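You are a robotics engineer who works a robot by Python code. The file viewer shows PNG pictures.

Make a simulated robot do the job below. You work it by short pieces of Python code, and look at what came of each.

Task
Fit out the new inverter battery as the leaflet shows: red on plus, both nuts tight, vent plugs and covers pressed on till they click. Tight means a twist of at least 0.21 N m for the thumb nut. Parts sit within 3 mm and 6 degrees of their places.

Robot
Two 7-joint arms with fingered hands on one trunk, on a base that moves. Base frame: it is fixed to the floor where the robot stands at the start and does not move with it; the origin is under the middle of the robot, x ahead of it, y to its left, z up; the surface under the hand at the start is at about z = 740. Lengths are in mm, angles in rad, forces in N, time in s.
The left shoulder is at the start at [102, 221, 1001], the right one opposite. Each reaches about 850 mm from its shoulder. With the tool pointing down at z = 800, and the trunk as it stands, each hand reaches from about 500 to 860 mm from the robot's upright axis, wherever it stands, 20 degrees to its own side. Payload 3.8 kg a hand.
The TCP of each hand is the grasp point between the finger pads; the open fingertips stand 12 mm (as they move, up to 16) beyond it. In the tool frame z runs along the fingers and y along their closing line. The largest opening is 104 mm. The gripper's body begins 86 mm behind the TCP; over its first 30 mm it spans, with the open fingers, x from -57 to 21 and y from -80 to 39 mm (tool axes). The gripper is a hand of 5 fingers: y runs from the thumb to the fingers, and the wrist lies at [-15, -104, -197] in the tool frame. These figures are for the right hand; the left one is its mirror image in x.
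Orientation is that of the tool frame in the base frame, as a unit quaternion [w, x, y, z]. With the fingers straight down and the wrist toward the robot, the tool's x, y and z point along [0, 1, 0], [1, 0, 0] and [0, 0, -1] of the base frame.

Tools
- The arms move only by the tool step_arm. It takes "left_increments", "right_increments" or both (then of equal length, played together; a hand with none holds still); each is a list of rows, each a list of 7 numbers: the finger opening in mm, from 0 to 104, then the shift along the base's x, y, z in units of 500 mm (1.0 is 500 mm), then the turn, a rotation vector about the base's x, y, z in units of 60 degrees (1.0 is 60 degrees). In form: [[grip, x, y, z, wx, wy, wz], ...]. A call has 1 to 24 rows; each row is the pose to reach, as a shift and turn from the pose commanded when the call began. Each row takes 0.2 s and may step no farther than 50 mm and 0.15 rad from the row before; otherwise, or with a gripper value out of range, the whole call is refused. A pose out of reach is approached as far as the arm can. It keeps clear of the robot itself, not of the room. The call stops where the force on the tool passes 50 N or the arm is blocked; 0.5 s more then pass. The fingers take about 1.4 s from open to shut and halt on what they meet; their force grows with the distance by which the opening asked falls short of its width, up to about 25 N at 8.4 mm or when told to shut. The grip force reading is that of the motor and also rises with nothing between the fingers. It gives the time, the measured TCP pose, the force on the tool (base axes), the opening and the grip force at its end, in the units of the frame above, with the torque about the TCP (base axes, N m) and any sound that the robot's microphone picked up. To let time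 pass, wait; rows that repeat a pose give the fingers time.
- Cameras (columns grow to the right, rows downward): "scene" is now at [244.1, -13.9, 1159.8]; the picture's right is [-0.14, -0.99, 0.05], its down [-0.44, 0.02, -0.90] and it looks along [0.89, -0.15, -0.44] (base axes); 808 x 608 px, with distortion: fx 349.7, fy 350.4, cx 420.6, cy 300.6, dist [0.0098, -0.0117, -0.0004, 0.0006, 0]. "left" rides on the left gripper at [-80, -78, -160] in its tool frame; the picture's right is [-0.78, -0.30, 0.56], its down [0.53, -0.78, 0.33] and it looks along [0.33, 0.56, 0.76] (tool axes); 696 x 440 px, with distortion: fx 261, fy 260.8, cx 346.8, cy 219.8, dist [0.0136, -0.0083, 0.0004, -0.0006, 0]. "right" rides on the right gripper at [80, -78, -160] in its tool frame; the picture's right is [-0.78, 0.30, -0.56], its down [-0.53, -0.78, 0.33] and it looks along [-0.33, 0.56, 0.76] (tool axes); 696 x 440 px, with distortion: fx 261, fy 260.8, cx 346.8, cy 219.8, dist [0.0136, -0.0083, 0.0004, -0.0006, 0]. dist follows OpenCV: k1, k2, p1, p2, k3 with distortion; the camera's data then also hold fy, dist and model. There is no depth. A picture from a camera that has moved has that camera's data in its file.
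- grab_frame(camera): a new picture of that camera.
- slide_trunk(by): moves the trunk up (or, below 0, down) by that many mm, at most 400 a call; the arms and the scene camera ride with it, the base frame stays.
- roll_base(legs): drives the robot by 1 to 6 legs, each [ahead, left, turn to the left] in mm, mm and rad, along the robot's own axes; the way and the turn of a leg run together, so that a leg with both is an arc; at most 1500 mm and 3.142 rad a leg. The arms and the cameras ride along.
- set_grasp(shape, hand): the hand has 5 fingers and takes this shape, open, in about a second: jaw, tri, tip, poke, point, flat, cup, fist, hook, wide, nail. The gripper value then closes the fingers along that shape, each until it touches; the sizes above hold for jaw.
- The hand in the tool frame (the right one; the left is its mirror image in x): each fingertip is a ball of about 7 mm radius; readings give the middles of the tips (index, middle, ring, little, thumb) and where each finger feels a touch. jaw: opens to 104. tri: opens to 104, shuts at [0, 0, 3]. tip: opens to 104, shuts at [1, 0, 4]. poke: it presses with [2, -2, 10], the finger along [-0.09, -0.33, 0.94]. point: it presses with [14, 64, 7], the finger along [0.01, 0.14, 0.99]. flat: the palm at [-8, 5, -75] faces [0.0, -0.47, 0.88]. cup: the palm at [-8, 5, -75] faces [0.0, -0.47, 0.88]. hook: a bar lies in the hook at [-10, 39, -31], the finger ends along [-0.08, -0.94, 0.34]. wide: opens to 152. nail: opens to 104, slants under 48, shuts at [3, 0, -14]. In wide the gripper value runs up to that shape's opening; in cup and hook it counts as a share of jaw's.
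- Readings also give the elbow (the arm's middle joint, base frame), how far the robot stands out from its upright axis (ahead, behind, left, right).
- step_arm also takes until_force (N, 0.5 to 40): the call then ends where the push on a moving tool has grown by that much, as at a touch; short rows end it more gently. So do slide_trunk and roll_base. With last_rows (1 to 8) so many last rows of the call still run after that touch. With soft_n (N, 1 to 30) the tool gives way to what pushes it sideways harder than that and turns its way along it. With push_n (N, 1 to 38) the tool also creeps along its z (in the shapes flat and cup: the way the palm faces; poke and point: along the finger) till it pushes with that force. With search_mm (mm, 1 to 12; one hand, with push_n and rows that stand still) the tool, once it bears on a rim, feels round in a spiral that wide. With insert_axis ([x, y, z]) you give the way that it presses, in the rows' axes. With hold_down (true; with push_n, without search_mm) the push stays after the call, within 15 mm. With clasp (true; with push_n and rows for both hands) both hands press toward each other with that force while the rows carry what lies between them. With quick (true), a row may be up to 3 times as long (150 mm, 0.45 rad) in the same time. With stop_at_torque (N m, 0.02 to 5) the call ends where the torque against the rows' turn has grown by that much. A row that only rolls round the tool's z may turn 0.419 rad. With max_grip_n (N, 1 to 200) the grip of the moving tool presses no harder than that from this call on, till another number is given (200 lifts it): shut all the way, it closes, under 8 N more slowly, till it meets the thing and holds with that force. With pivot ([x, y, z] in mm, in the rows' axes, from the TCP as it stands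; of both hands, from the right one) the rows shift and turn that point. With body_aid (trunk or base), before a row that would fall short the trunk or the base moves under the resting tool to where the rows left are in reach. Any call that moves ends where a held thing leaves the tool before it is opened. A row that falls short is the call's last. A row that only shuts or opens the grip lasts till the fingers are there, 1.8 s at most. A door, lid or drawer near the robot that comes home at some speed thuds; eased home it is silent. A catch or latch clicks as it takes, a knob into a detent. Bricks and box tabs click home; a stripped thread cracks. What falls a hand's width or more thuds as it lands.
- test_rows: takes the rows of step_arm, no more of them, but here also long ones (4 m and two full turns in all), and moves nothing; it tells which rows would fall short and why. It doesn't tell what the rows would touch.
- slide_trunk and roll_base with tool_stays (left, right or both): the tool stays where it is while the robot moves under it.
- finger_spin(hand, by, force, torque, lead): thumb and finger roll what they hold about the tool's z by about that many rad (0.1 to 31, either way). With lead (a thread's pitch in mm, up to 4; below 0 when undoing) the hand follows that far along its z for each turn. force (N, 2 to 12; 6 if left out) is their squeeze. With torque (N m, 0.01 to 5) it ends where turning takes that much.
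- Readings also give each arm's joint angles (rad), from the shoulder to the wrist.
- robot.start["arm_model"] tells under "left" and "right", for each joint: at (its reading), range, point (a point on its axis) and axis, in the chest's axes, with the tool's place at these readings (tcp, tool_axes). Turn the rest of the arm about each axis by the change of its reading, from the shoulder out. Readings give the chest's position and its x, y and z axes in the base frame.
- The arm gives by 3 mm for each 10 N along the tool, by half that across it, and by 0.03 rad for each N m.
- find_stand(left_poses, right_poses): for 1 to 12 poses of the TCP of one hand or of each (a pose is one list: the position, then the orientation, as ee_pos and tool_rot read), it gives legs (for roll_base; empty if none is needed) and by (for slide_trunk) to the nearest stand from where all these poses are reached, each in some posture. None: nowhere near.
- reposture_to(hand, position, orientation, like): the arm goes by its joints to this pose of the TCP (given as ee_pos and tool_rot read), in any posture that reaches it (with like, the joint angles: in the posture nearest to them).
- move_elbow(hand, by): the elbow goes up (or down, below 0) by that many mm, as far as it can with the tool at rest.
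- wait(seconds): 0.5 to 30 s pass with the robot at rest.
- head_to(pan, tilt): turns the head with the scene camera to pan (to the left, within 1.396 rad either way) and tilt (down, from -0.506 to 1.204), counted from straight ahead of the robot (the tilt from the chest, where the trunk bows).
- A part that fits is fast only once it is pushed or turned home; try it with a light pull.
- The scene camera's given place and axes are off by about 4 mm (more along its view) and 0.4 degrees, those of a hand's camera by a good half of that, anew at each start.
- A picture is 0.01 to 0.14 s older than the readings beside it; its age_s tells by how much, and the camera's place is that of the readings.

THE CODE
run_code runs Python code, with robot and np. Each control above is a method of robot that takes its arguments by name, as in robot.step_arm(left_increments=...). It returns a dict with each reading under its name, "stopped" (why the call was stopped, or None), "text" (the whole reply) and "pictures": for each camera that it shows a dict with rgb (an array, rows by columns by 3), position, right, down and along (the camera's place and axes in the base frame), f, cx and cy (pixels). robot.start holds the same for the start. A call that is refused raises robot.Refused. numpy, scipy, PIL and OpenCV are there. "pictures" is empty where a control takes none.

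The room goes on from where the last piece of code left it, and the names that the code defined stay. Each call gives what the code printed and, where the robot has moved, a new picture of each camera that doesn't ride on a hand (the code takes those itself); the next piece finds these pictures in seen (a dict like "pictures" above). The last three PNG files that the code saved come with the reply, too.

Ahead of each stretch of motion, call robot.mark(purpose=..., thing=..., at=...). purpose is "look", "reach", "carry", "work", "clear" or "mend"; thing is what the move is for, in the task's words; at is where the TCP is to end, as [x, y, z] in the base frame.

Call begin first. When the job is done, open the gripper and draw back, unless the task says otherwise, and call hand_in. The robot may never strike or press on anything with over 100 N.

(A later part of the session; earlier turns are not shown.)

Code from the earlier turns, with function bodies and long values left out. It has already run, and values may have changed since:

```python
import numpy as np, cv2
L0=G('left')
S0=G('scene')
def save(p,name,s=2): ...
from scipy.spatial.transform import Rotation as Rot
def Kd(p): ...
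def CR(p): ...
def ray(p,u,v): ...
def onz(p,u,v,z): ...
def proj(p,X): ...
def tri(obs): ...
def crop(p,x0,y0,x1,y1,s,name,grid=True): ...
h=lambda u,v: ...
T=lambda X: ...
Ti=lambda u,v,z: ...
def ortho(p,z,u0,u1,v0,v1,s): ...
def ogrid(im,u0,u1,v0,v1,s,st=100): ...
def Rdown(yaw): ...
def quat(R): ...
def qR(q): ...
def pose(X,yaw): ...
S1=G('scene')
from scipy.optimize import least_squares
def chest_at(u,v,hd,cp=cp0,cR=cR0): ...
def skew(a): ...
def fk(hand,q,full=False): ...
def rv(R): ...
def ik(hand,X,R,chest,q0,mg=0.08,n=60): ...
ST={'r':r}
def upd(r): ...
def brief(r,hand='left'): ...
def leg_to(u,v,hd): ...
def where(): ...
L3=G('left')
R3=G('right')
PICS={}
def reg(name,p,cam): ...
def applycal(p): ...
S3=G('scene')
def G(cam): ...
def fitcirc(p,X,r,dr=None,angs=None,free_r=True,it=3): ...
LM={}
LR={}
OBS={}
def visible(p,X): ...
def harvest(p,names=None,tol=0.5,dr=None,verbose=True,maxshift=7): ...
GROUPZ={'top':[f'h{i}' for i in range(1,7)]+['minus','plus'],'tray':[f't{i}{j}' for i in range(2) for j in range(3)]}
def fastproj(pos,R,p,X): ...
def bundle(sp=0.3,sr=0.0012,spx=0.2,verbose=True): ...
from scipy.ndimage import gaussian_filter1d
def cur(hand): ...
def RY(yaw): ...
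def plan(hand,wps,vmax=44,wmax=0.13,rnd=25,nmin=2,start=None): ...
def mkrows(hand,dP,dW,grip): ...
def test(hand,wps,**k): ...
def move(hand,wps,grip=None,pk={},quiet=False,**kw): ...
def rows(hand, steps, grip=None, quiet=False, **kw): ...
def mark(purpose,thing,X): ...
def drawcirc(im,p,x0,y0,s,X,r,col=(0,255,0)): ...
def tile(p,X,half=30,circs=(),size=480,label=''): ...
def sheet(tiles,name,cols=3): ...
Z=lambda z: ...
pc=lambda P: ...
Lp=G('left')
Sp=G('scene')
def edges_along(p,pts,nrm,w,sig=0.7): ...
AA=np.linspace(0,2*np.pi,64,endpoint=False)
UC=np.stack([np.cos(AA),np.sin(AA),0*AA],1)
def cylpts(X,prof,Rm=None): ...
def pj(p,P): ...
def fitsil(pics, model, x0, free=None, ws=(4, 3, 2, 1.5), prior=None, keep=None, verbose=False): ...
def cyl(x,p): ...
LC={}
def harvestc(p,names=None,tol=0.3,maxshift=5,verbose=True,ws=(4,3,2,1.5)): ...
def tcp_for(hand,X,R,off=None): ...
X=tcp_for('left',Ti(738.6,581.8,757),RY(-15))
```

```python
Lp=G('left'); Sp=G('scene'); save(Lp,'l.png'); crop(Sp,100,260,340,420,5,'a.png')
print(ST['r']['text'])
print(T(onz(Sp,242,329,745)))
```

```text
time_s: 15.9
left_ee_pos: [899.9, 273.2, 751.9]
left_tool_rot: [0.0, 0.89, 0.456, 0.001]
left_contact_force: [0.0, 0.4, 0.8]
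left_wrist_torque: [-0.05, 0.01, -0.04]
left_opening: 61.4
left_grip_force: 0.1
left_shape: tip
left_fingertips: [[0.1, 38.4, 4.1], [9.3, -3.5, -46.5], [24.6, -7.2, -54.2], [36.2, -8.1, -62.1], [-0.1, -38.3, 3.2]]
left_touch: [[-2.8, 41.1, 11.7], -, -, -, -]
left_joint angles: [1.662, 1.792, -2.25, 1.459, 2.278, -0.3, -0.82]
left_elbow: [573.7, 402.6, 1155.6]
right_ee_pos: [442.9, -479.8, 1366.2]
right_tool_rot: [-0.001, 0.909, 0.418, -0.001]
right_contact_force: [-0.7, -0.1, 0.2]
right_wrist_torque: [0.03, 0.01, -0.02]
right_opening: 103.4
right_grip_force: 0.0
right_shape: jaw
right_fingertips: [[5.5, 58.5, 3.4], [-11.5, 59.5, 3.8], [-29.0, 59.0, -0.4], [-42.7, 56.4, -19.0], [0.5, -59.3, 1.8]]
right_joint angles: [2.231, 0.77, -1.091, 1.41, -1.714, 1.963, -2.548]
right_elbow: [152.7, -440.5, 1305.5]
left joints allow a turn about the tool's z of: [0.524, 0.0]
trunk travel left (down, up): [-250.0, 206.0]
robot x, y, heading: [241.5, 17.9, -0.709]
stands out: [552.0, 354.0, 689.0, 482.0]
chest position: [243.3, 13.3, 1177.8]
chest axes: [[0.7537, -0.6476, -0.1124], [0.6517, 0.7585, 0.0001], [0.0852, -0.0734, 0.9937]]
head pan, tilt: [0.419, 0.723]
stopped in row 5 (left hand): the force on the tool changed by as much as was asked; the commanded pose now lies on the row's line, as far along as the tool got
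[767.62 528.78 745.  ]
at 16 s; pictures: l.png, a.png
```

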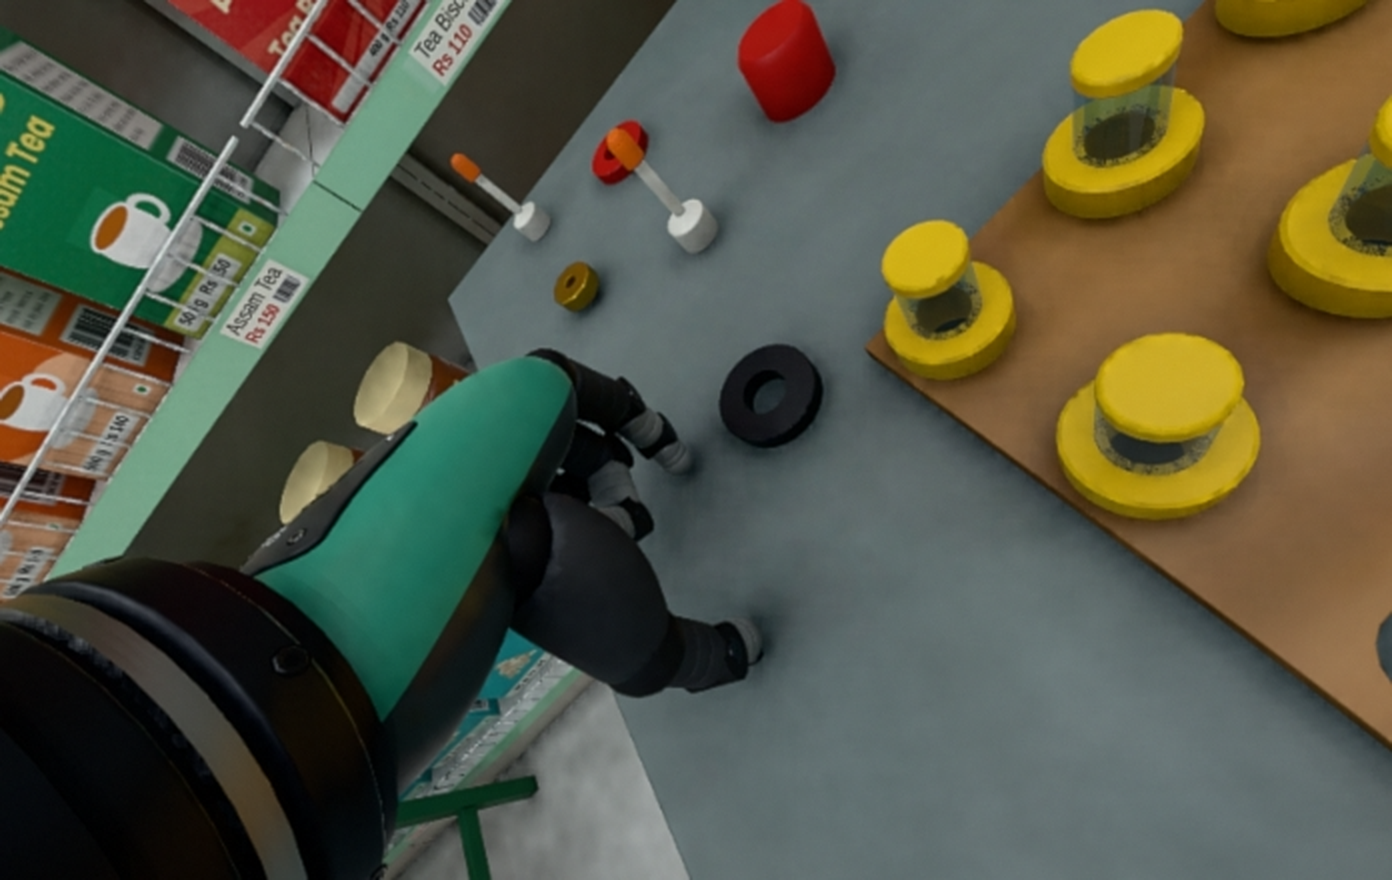

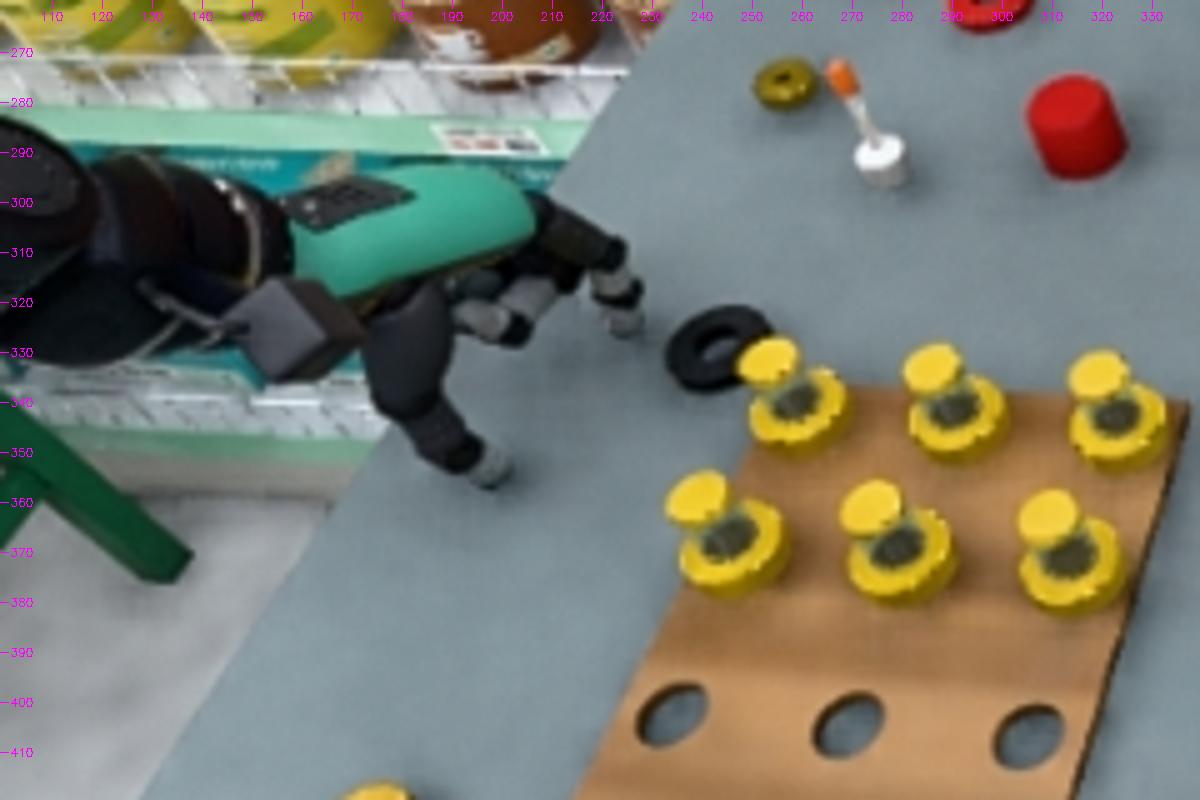

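```python
x,q=fitsil([Lp],cyl,[767.6,528.8,741.3,20.5,8],free=[0,1],ws=(6,4,3,2,1.5)); print(x,q)
x2,q=fitsil([Lp,Sp],cyl,x,free=[0,1,2]); print(x2,q)
X=tcp_for('left',Ti(x[0],x[1],754),RY(-15)); X0,_=cur('left')
mark("mend","black ring",X)
r=move('left',[(X0+Z(24),None),(X+Z(22),None),(X,None)],pk=dict(vmax=25,rnd=8))
Lp=G('left')
x,q=fitsil([Lp],cyl,x,free=[0,1]); print(x,q)
sheet([tile(Lp,Ti(*x[:3]),50,[(Ti(*x[:3]),20.5),(Ti(*x[:3])+Z(8),20.5)],size=640)],'a.png')
```

```text
[765.8  524.61 741.3   20.5    8.  ] [(100, 0.12)]
[766.28 524.62 740.67  20.5    8.  ] [(100, 0.07), (49, 0.38)]
t=17.5 left T=[765.3  524.01 753.1 ] yaw=-14.5 tilt=0.0 F=[-0.32 -0.02 -0.2 ] M=[0.01, -0.01, -0.01] open=61.3 gf=0.0 elbow=[ 417.47  576.8  1164.8 ] q=[1.375, 1.695, -1.984, 1.553, 1.883, -0.216, -0.316] stopped=None ["left joints allow a turn about the tool's z of: [0.0, 0.0]"]
[766.05 522.44 741.3   20.5    8.  ] [(100, 0.09)]
at 17 s; pictures: scene, a.png
```

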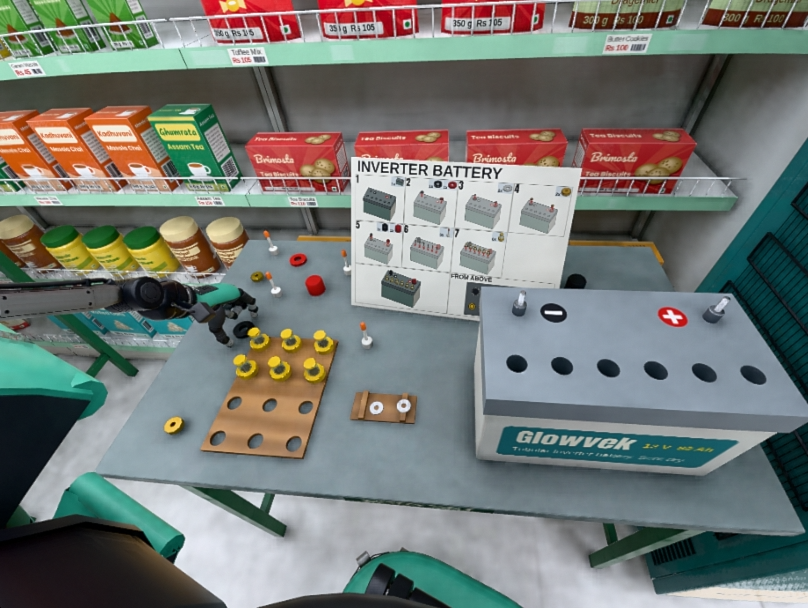

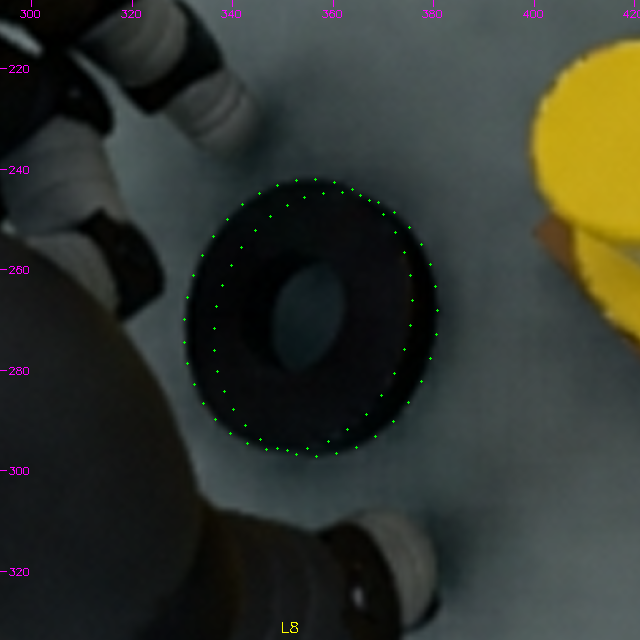

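```python
mark("reach","black ring",cur('left')[0])
r=rows('left',[(0,-0.7,-0.6)]*2,grip=20,max_grip_n=10)
print(r['left_fingertips'])
```

```text
t=19.0 left T=[765.19 524.83 753.3 ] yaw=-14.5 tilt=0.2 F=[-1.39  0.53  0.3 ] M=[0.06, 0.02, 0.02] open=36.4 gf=9.8 elbow=[ 418.97  577.06 1165.4 ] q=[1.374, 1.693, -1.983, 1.555, 1.874, -0.215, -0.305] stopped=None ["left joints allow a turn about the tool's z of: [0.0, 0.0]"]
    left_touch [[0.2, 18.9, 4.2], None, None, None, [-2.0, -22.0, 4.5]]
[[0.1, 23.2, 4.5], [7.8, -3.9, -53.6], [24.0, -7.5, -61.3], [36.0, -7.4, -66.3], [0.1, -25.5, 2.0]]
at 19 s; pictures: scene
```

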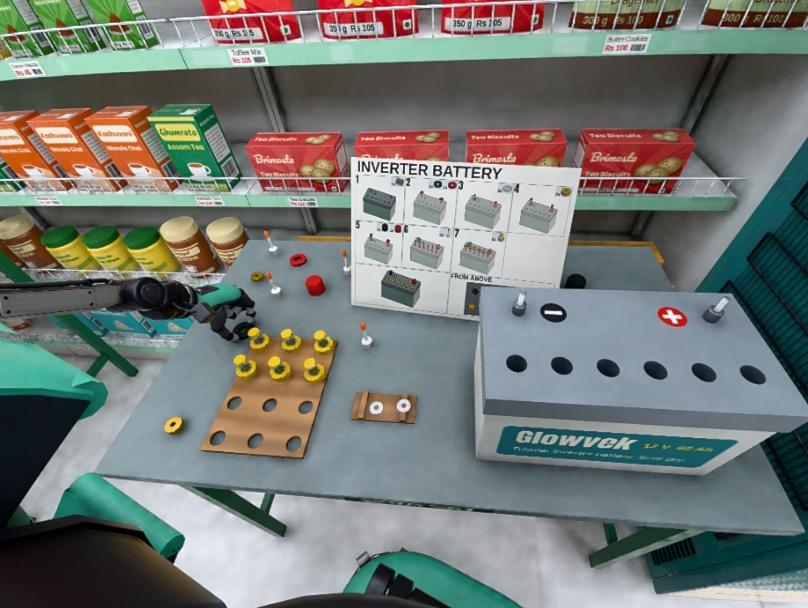

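```python
PM=(LM['minus']+ (LM['minus']-LM['plus'])/np.linalg.norm(LM['minus']-LM['plus'])*45.6); PP=(LM['plus']- (LM['minus']-LM['plus'])/np.linalg.norm(LM['minus']-LM['plus'])*45.6)
print(T(PM),T(PP))
X0,_=cur('left')
wp=[(X0+Z(90),None),(Ti(700,330,1000),RY(-30)),(Ti(667,80,1030),RY(-45)),(PM+Z(62),RY(-45))]
test('left',wp)
mark("carry","black ring",PM+Z(14))
r=move('left',[(X0+Z(70),None)],pk=dict(vmax=30))
Lp=G('left')
def held(p,prof,x0,free=(0,1,2,3,4),prior=None,keep=None,ws=(4,3,2,1.5),hand='left'):
    r=p['rd']; X=np.array(r[hand+'_ee_pos']); R=qR(r[hand+'_tool_rot'])
    def model(x,p):
        Rm=R@Rot.from_rotvec([np.radians(x[3]),np.radians(x[4]),0]).as_matrix()@np.diag([1,-1,-1.])
        return [cylpts(X+R@x[:3],pr,Rm) for pr in (prof if isinstance(prof[0],list) else [prof])]
    x,q=fitsil([p],model,x0,free=list(free),prior=prior,keep=keep,ws=ws); return x,q,model(x,p)
def tilep(p,Ps,X,half=40,size=640,col=(0,255,0)):
    im=tile(p,X,half,size=size); c=proj(p,X); dist=np.dot(X-p['position'],p['along']); hp=max(8,half*p['f']/dist); s=size/(2*hp); x0,y0=c-hp+.5
    for P in Ps:
        for a in (pj(p,P[::2])-[x0,y0]+.5)*s: cv2.circle(im,(int(round(a[0]-.5)),int(round(a[1]-.5))),1,col,-1)
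    return im
RING=[(-4,20.5),(4,20.5)]
x,q,Ps=held(Lp,RING,[-1,-1.5,8,0,0],prior=[10,10,3,30,30]); print(x,q)
sheet([tilep(Lp,Ps,cur('left')[0])],'a.png')
```

```text
[666.56   3.9  945.06] [ 665.85 -235.86  945.06]
test 17 every row is in reach
left fingertips at the last pose, as now bent (base frame): [[632.0, -259.0, 1003.0], [628.0, -231.0, 1060.0], [642.0, -222.0, 1068.0], [653.0, -217.0, 1074.0], [611.0, -215.0, 1005.0]]
t=20.3 left T=[764.87 524.28 823.7 ] yaw=-14.5 tilt=0.2 F=[ 0.25 -0.65 -0.9 ] M=[-0.02, 0.03, -0.01] open=24.0 gf=10.2 elbow=[ 380.28  586.4  1182.1 ] q=[1.379, 1.84, -1.791, 1.689, 1.712, -0.408, -0.176] stopped=None ["left joints allow a turn about the tool's z of: [0.0, 0.0]"]
    left_touch [[-0.1, 13.3, 3.9], None, None, None, [0.6, -25.0, 11.7]]
[-1.91 -2.44 10.29 -1.95 -2.44] [(73, 0.52)]
at 20 s; pictures: scene, a.png
```

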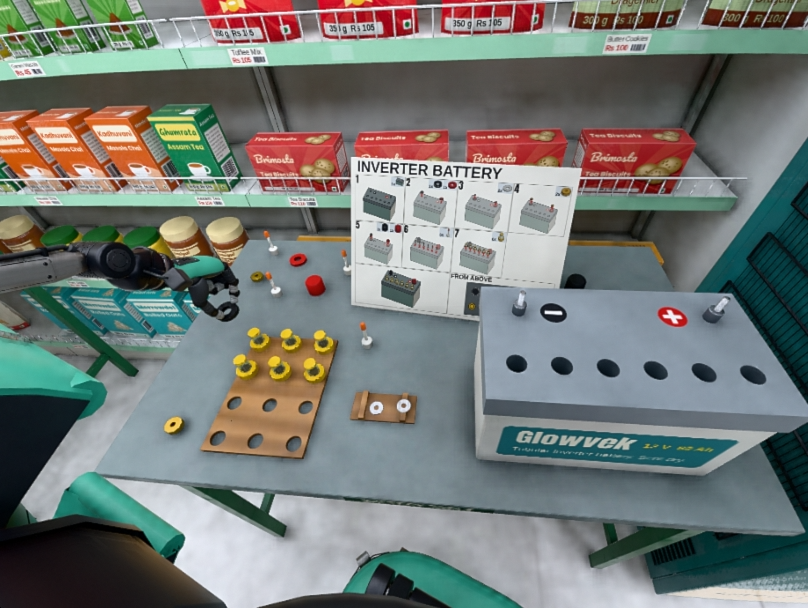

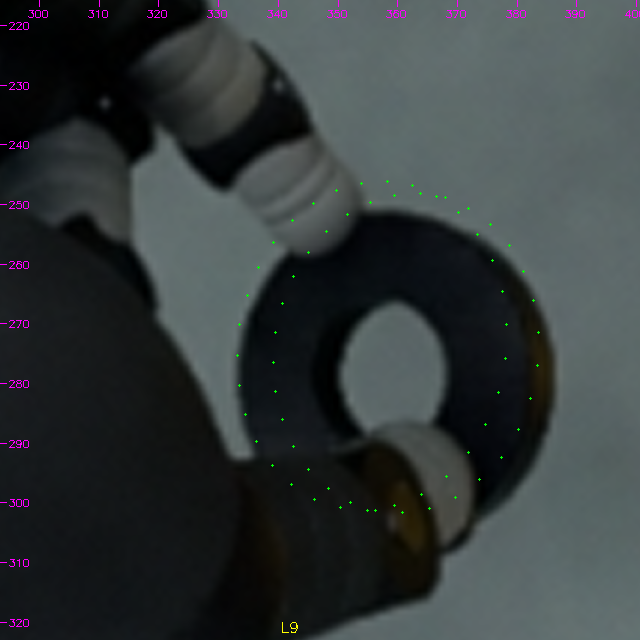

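```python
print(ST['r']['left_fingertips'])
x,q,Ps=held(Lp,RING,[-1,-7,12,-15,0],prior=[10,10,3,30,30]); print(x,q)
X0,_=cur('left')
mark("mend","black ring",Ti(765,524,756))
r=move('left',[(X0+Z(768-X0[2]),None)],pk=dict(vmax=22))
r=rows('left',[(0,0,-2*i) for i in range(1,7)],until_force=2.0)
print(r['left_fingertips'])
Lp=G('left')
sheet([tilep(Lp,[],cur('left')[0])],'a.png')
```

```text
[[-0.1, 16.4, 4.7], [7.8, -1.8, -59.0], [24.1, -5.4, -66.3], [37.5, -4.7, -71.0], [-0.4, -22.5, 2.8]]
[-1.15 -6.18 11.54 -8.38  3.4 ] [(90, 0.09)]
t=21.6 left T=[766.64 524.96 768.3 ] yaw=-14.5 tilt=0.0 F=[0.82 0.64 0.4 ] M=[-0.02, 0.0, 0.01] open=24.0 gf=10.1 elbow=[ 409.24  578.65 1170.3 ] q=[1.339, 1.726, -1.911, 1.587, 1.826, -0.251, -0.265] stopped=None ["left joints allow a turn about the tool's z of: [0.0, 0.0]"]
    left_touch [[-0.7, 12.8, 3.0], None, None, None, [1.6, -24.7, 11.9]]
t=23.3 left T=[764.53 524.89 759.6 ] yaw=-14.5 tilt=0.2 F=[0.14 0.48 0.7 ] M=[-0.01, 0.0, -0.01] open=23.9 gf=10.0 elbow=[ 415.63  576.84 1170.4 ] q=[1.333, 1.707, -1.93, 1.569, 1.857, -0.227, -0.29] stopped=stopped in row 6 (left hand): the force on the tool changed by as much as was asked; the commanded pose now lies on the row's line, as far along as the tool got ["left joints allow a turn about the tool's z of: [0.0, 0.0]", "stopped in row 6 (left hand): the force on the tool changed by as much as was asked; the commanded pose now lies on the row's line, as far along as the tool got"]
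    left_touch [[-0.6, 13.1, 3.8], None, None, None, [1.0, -25.3, 10.2]]
[[-0.1, 16.4, 4.7], [7.8, -1.8, -59.0], [24.1, -5.4, -66.3], [37.5, -4.7, -71.0], [-1.7, -22.7, 2.7]]
at 23 s; pictures: scene, a.png
```

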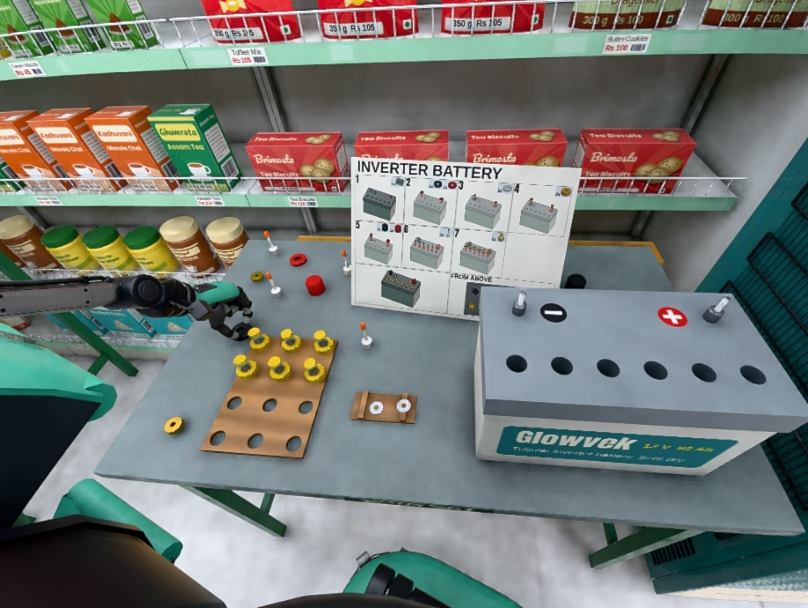

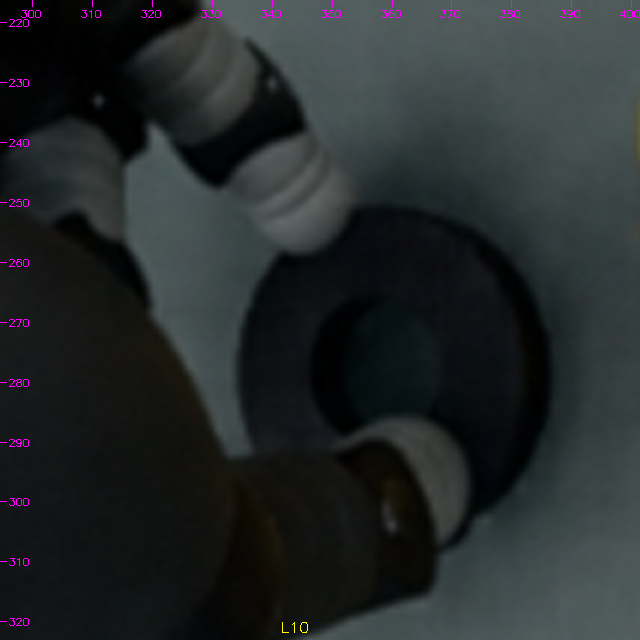

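```python
r=upd(robot.set_grasp(shape='nail',hand='left')); print(r['left_fingertips'],r['left_opening'])
r=rows('left',[(-2,0.5,0)],grip=54)
print(r['left_fingertips'])
Lp=G('left')
x,q=fitsil([Lp],cyl,[760,525,741.3,20.5,8],free=[0,1],ws=(6,4,3,2,1.5)); print(x,q)
def intool(X,hand='left'):
    X0,R=cur(hand); return R.T@(X-X0)
print(intool(Ti(*x[:3])))
sheet([tilep(Lp,cyl(x,Lp),cur('left')[0],50)],'a.png')
```

```text
[[0.4, 57.7, 2.5], [8.4, -3.7, -48.1], [24.7, -6.5, -59.3], [37.6, -8.1, -65.1], [-0.1, -54.8, 2.5]] 90.7
t=25.0 left T=[762.82 524.87 759.  ] yaw=-14.5 tilt=0.0 F=[ 0.45 -0.04  0.5 ] M=[0.0, 0.02, 0.0] open=60.0 gf=0.4 elbow=[ 412.65  575.68 1169.9 ] q=[1.333, 1.714, -1.934, 1.574, 1.864, -0.223, -0.297] stopped=None ["left joints allow a turn about the tool's z of: [0.0, 0.0]"]
[[-0.2, 36.4, -5.8], [7.9, -3.8, -47.3], [25.6, -7.3, -55.2], [36.7, -9.1, -62.0], [-0.5, -36.4, -5.6]]
[757.72 523.12 741.3   20.5    8.  ] [(45, 0.33)]
[-2.98 -4.49 17.7 ]
at 25 s; pictures: scene, a.png
```

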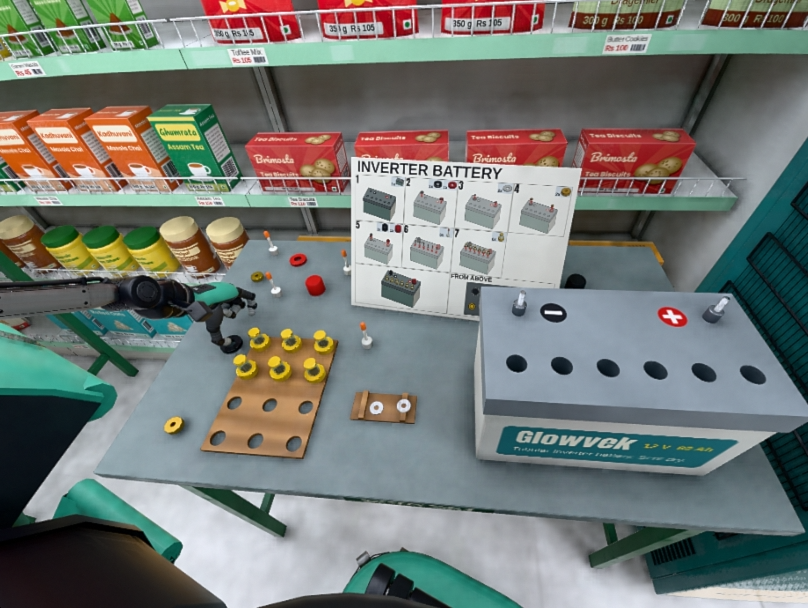

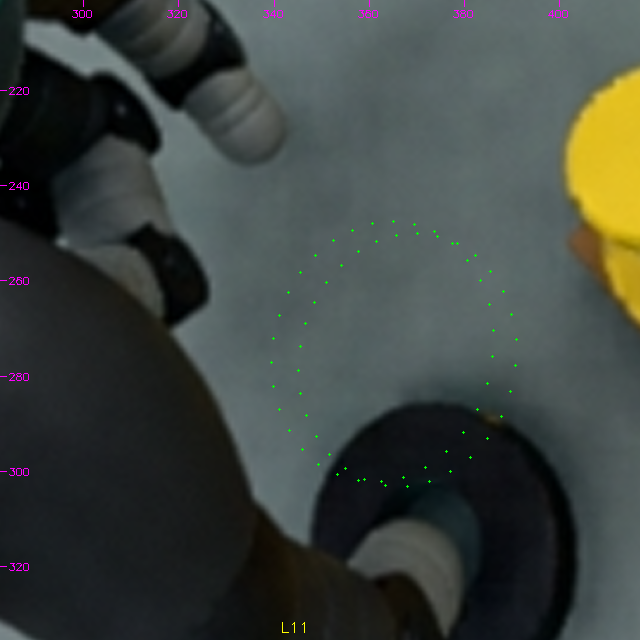

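```python
Sp=G('scene')
g=T(onz(Lp,376,312,745.3)); print(g)
x,q=fitsil([Lp],cyl,[g[0],g[1],741.3,20.5,8],free=[0,1],ws=(6,4,3,2,1.5)); print(x,q)
print(intool(Ti(*x[:3])))
sheet([tilep(Lp,cyl(x,Lp),Ti(*x[:3]),50),tilep(Sp,cyl(x,Lp),Ti(*x[:3]),50)],'a.png')
```

```text
[730.35 531.9  745.3 ]
[729.12 534.55 741.3   20.5    8.  ] [(91, 0.13)]
[  0.9  -35.04  17.7 ]
at 25 s; pictures: a.png
```

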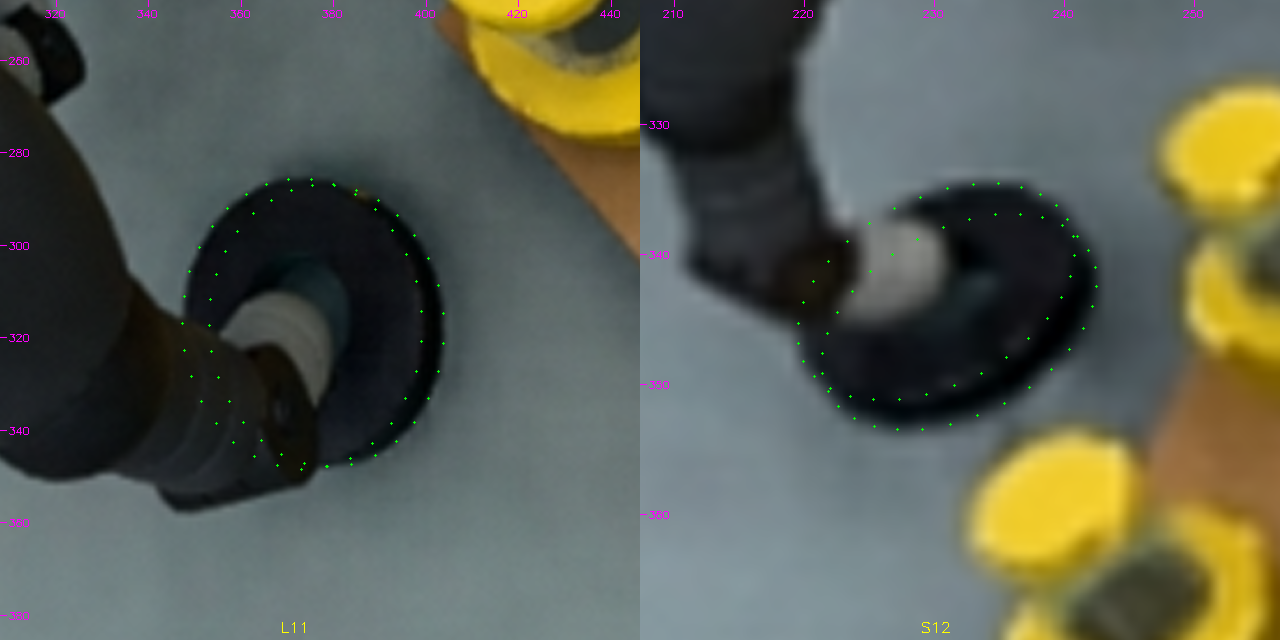

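```python
X0,_=cur('left'); X=Ti(x[0],x[1],749)
mark("mend","black ring",X-Z(8))
r=move('left',[(Ti(x[0],x[1],762),None),(X,None)],pk=dict(vmax=18,rnd=4))
print(r['left_fingertips'])
Lp=G('left'); x,q=fitsil([Lp],cyl,x,free=[0,1]); print(x,q,intool(Ti(*x[:3])))
sheet([tilep(Lp,cyl(x,Lp),Ti(*x[:3]),50)],'a.png')
```

```text
t=26.5 left T=[730.38 533.85 750.4 ] yaw=-14.5 tilt=0.0 F=[-0.14  0.91  0.  ] M=[-0.04, -0.03, 0.0] open=54.4 gf=0.1 elbow=[ 391.48  583.24 1175.6 ] q=[1.342, 1.785, -2.0, 1.637, 1.934, -0.171, -0.401] stopped=None ["left joints allow a turn about the tool's z of: [0.0, 0.0]"]
[[-0.3, 33.5, -9.2], [7.9, -3.8, -47.3], [25.4, -6.7, -54.3], [35.7, -7.2, -62.0], [0.3, -35.2, -9.8]]
[728.31 534.64 741.3   20.5    8.  ] [(100, 0.15)] [ 0.25 -2.19  9.1 ]
at 26 s; pictures: scene, a.png
```

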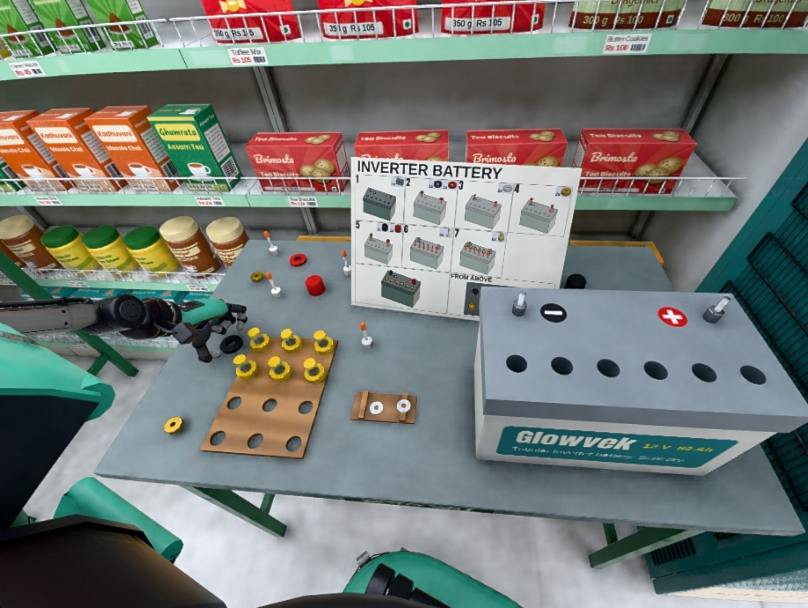

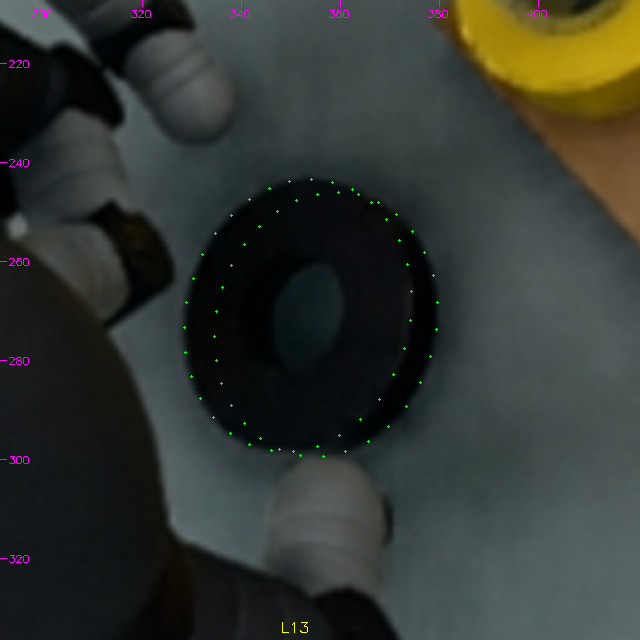

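```python
r=rows('left',[(-1.3,0.4,-4),(-1.3,0.4,-8)],grip=47); print(r['left_fingertips'])
r=rows('left',[(0,0,0)]*4,push_n=3); print(r['left_fingertips'])
```

```text
t=27.4 left T=[728.32 534.45 741.  ] yaw=-14.6 tilt=0.0 F=[-0.62 -0.35 -0.1 ] M=[0.02, 0.03, 0.02] open=50.5 gf=0.0 elbow=[ 396.42  581.29 1168.3 ] q=[1.374, 1.766, -2.054, 1.616, 1.993, -0.15, -0.461] stopped=None ["left joints allow a turn about the tool's z of: [0.0, 0.0]"]
[[-2.0, 29.1, -12.5], [9.4, -4.3, -47.9], [25.4, -7.2, -57.1], [35.8, -8.0, -62.7], [-0.3, -29.2, -12.6]]
t=28.7 left T=[728.24 534.1  737.1 ] yaw=-14.8 tilt=0.1 F=[ 0.96 -0.27  0.  ] M=[-0.01, 0.01, 0.0] open=47.2 gf=0.1 elbow=[ 399.92  582.76 1168.5 ] q=[1.395, 1.759, -2.084, 1.607, 2.026, -0.141, -0.492] stopped=None ["left joints allow a turn about the tool's z of: [0.0, 0.0]"]
[[-1.2, 29.7, -13.6], [9.3, -4.4, -47.6], [24.7, -6.8, -56.0], [35.9, -7.9, -62.5], [-1.2, -31.2, -13.7]]
at 29 s; pictures: scene
```

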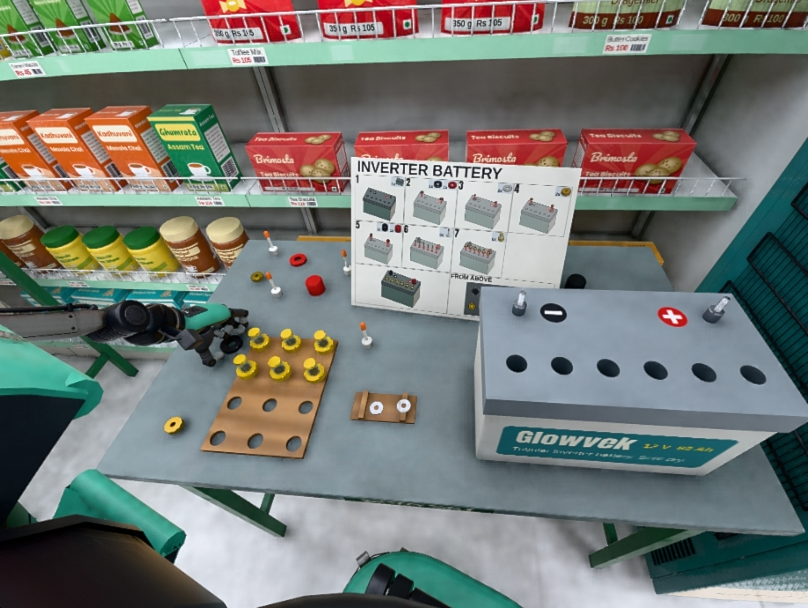

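```python
r=rows('left',[(0,0,-1.5),(0,0,-2.5)]+[(0,0,-2.5)]*3,push_n=3); print(r['left_fingertips'])
```

```text
t=29.8 left T=[729.22 534.9  733.7 ] yaw=-14.8 tilt=0.3 F=[-1.44  0.41  4.4 ] M=[0.07, 0.03, 0.03] open=47.3 gf=0.1 elbow=[ 401.81  581.78 1166.9 ] q=[1.412, 1.747, -2.107, 1.595, 2.053, -0.138, -0.518] stopped=None ["left joints allow a turn about the tool's z of: [0.0, 0.0]"]
    left_touch [None, None, None, None, [1.4, -26.1, -5.8]]
[[-1.2, 29.7, -13.6], [9.3, -4.4, -47.6], [24.7, -6.8, -56.0], [35.9, -7.9, -62.5], [-0.5, -31.6, -13.9]]
at 30 s; pictures: scene
```

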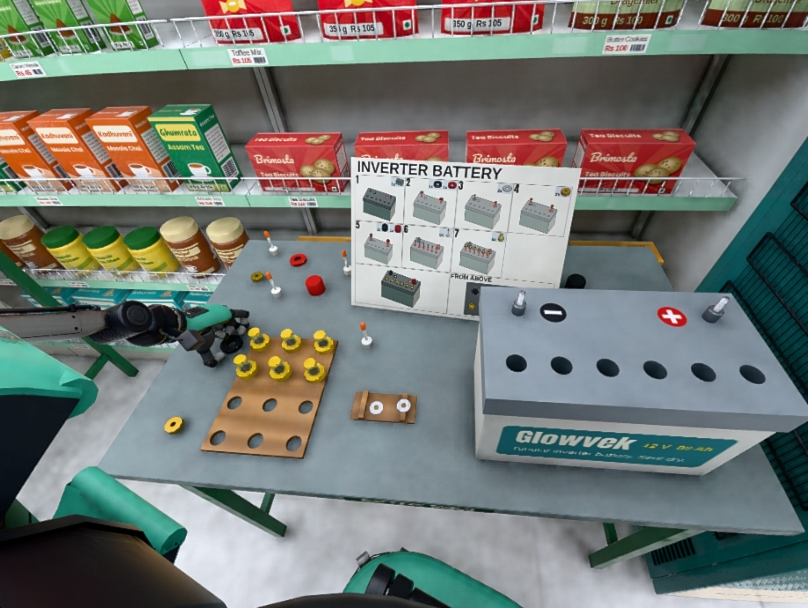

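```python
r=rows('left',[(0,0,0)]*3,grip=0,push_n=3,max_grip_n=5); print(r['left_fingertips'])
mark("carry","black ring",PM)
if 25<r['left_opening']<46:
    r=rows('left',[(0,0,8*i) for i in range(1,4)]+[(0,0,45),(0,0,70),(0,0,80)]); print(r['left_fingertips'])
Lp=G('left')
x,q,Ps=held(Lp,RING,[-1,-1,-10,0,0],prior=[10,10,3,30,30]); print(x,q)
sheet([tilep(Lp,Ps,cur('left')[0])],'a.png')
```

```text
t=31.8 left T=[728.93 534.26 733.1 ] yaw=-14.7 tilt=0.3 F=[0.19 0.07 3.2 ] M=[-0.05, -0.06, -0.06] open=35.0 gf=4.9 elbow=[ 400.84  582.9  1166.4 ] q=[1.426, 1.749, -2.122, 1.595, 2.068, -0.133, -0.536] stopped=None ["left joints allow a turn about the tool's z of: [0.0, 0.0]"]
    left_touch [[-1.7, 20.5, -10.3], None, None, None, [-1.8, -20.5, -15.2]]
[[-1.7, 23.9, -13.8], [9.1, -3.3, -56.2], [25.1, -5.7, -63.4], [36.5, -7.1, -69.0], [-1.4, -25.7, -15.1]]
t=33.5 left T=[727.95 536.23 810.4 ] yaw=-14.7 tilt=0.3 F=[ 0.41  0.05 -0.5 ] M=[0.0, 0.04, 0.0] open=34.4 gf=5.0 elbow=[ 360.41  586.74 1196.4 ] q=[1.278, 1.922, -1.791, 1.763, 1.791, -0.318, -0.264] stopped=None ["left joints allow a turn about the tool's z of: [0.0, 0.0]"]
    left_touch [[-0.6, 18.4, -12.9], None, None, None, [-2.0, -19.8, -14.7]]
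[[-2.4, 23.8, -13.2], [8.8, -3.5, -57.3], [25.5, -6.6, -63.4], [37.1, -5.5, -68.9], [-1.4, -25.7, -15.1]]
[ -2.15   0.89 -10.97   1.64   0.19] [(90, 0.1)]
at 33 s; pictures: scene, a.png
```

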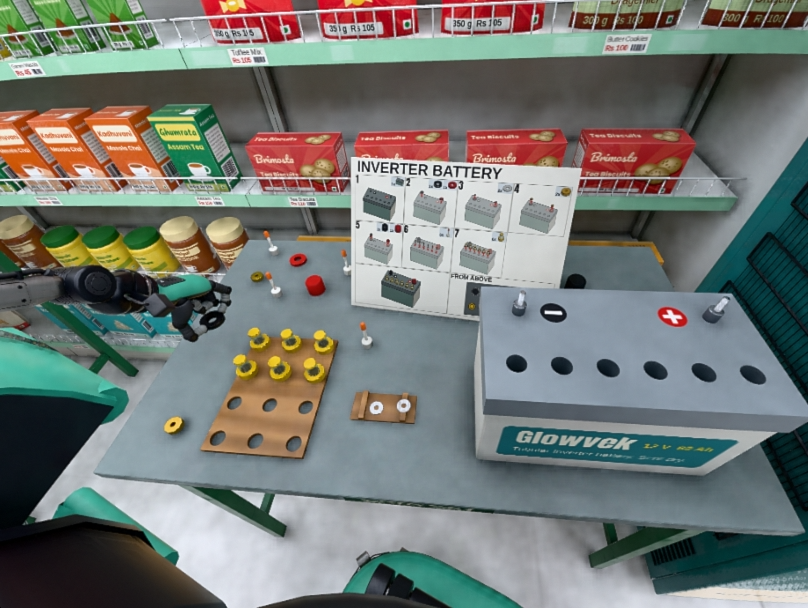

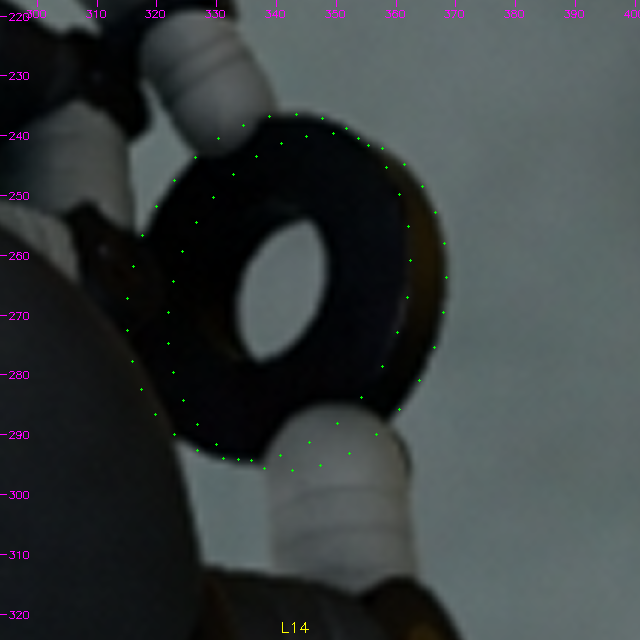

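```python
HO=x[:3].copy()
R=RY(-45); X=PM+Z(54)-R@HO
r=move('left',[(Ti(700,330,985),RY(-28)),(Ti(667,90,1020),RY(-45)),(X,R)],pk=dict(rnd=40))
Lp=G('left');Sp=G('scene');Rp=G('right'); save(Lp,'l.png')
for p in (Lp,Sp,Rp): harvest(p,dr=4)
x,q,Ps=held(Lp,RING,np.r_[HO,0,0],prior=[10,10,1,30,30]); print(x,q)
POST=lambda P:[cylpts(P,[(0,8.7),(14,8.7)]),cylpts(P,[(37.5,3.8)])]
sheet([tilep(p,Ps+POST(PM),PM+Z(30),55,480) for p in (Lp,Sp,Rp)],'a.png')
```

```text
t=37.3 left T=[668.72   2.6  989.3 ] yaw=-44.8 tilt=0.3 F=[ 0.56  0.22 -0.7 ] M=[0.0, 0.0, 0.01] open=34.4 gf=5.0 elbow=[ 595.89  413.79 1125.3 ] q=[1.415, 0.833, -1.251, 2.168, 1.004, -1.333, 0.866] stopped=None ["left joints allow a turn about the tool's z of: [3.491, -2.269]"]
    left_touch [[-0.4, 19.4, -13.0], None, None, None, [-2.4, -19.6, -14.8]]
L15 h1:[-0.1 -1. ] r12.3 e0.05; h2:[ 0.  -0.9] r12.3 e0.05; h3:[-0.  -0.8] r12.3 e0.05; h4:[-0.  -0.8] r12.3 e0.05; h5:[ 0.  -0.7] r12.2 e0.05; h6:[ 0.1 -0.6] r12.2 e0.06; minus:[-0.2 -1. ] r16.8 e0.05; plus:[-0.2 -0.9] r16.6 e0.09
S16 h1:[0.3 0.1] r12.2 e0.08; h2:[0.2 0.1] r12.3 e0.08; h3:[0.2 0. ] r12.2 e0.07; h4:[ 0.2 -0.1] r12.2 e0.09; h5:[ 0.2 -0.2] r12.2 e0.06; h6:[ 0.3 -0.3] r12.2 e0.06; minus:[ 0.4 -0. ] r16.8 e0.12; plus:[ 0.3 -0.2] r16.6 e0.14; t00:[0.2 0.6] r12.5 e0.14; t01:[0.1 0.3] r12.5 e0.10; t02:[0.  0.4] r12.5 e0.11; t10:[0.2 0.4] r12.4 e0.14; t11:[0.2 0.3] r12.4 e0.14; t12:[0.1 0.5] r12.3 e0.14; w1:[0.2 0.2] r11.6 e0.15; w2:[0.4 0.3] r11.6 e0.14
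R17 h2:[1.1 0.7] r12.0 e0.14; h3:[1.1 0.5] r12.0 e0.19; h4:[0.9 0.3] r11.8 e0.18; h5:[0.9 0.4] r11.8 e0.23; h6:[0.7 0.2] r11.6 e0.29; minus:[1.2 0.7] r16.4 e0.22; plus:[0.9 0.4] r16.2 e0.29
[ -1.23   0.29 -11.92   0.41  -2.07] [(86, 0.16)]
at 37 s; pictures: scene, l.png, a.png
```

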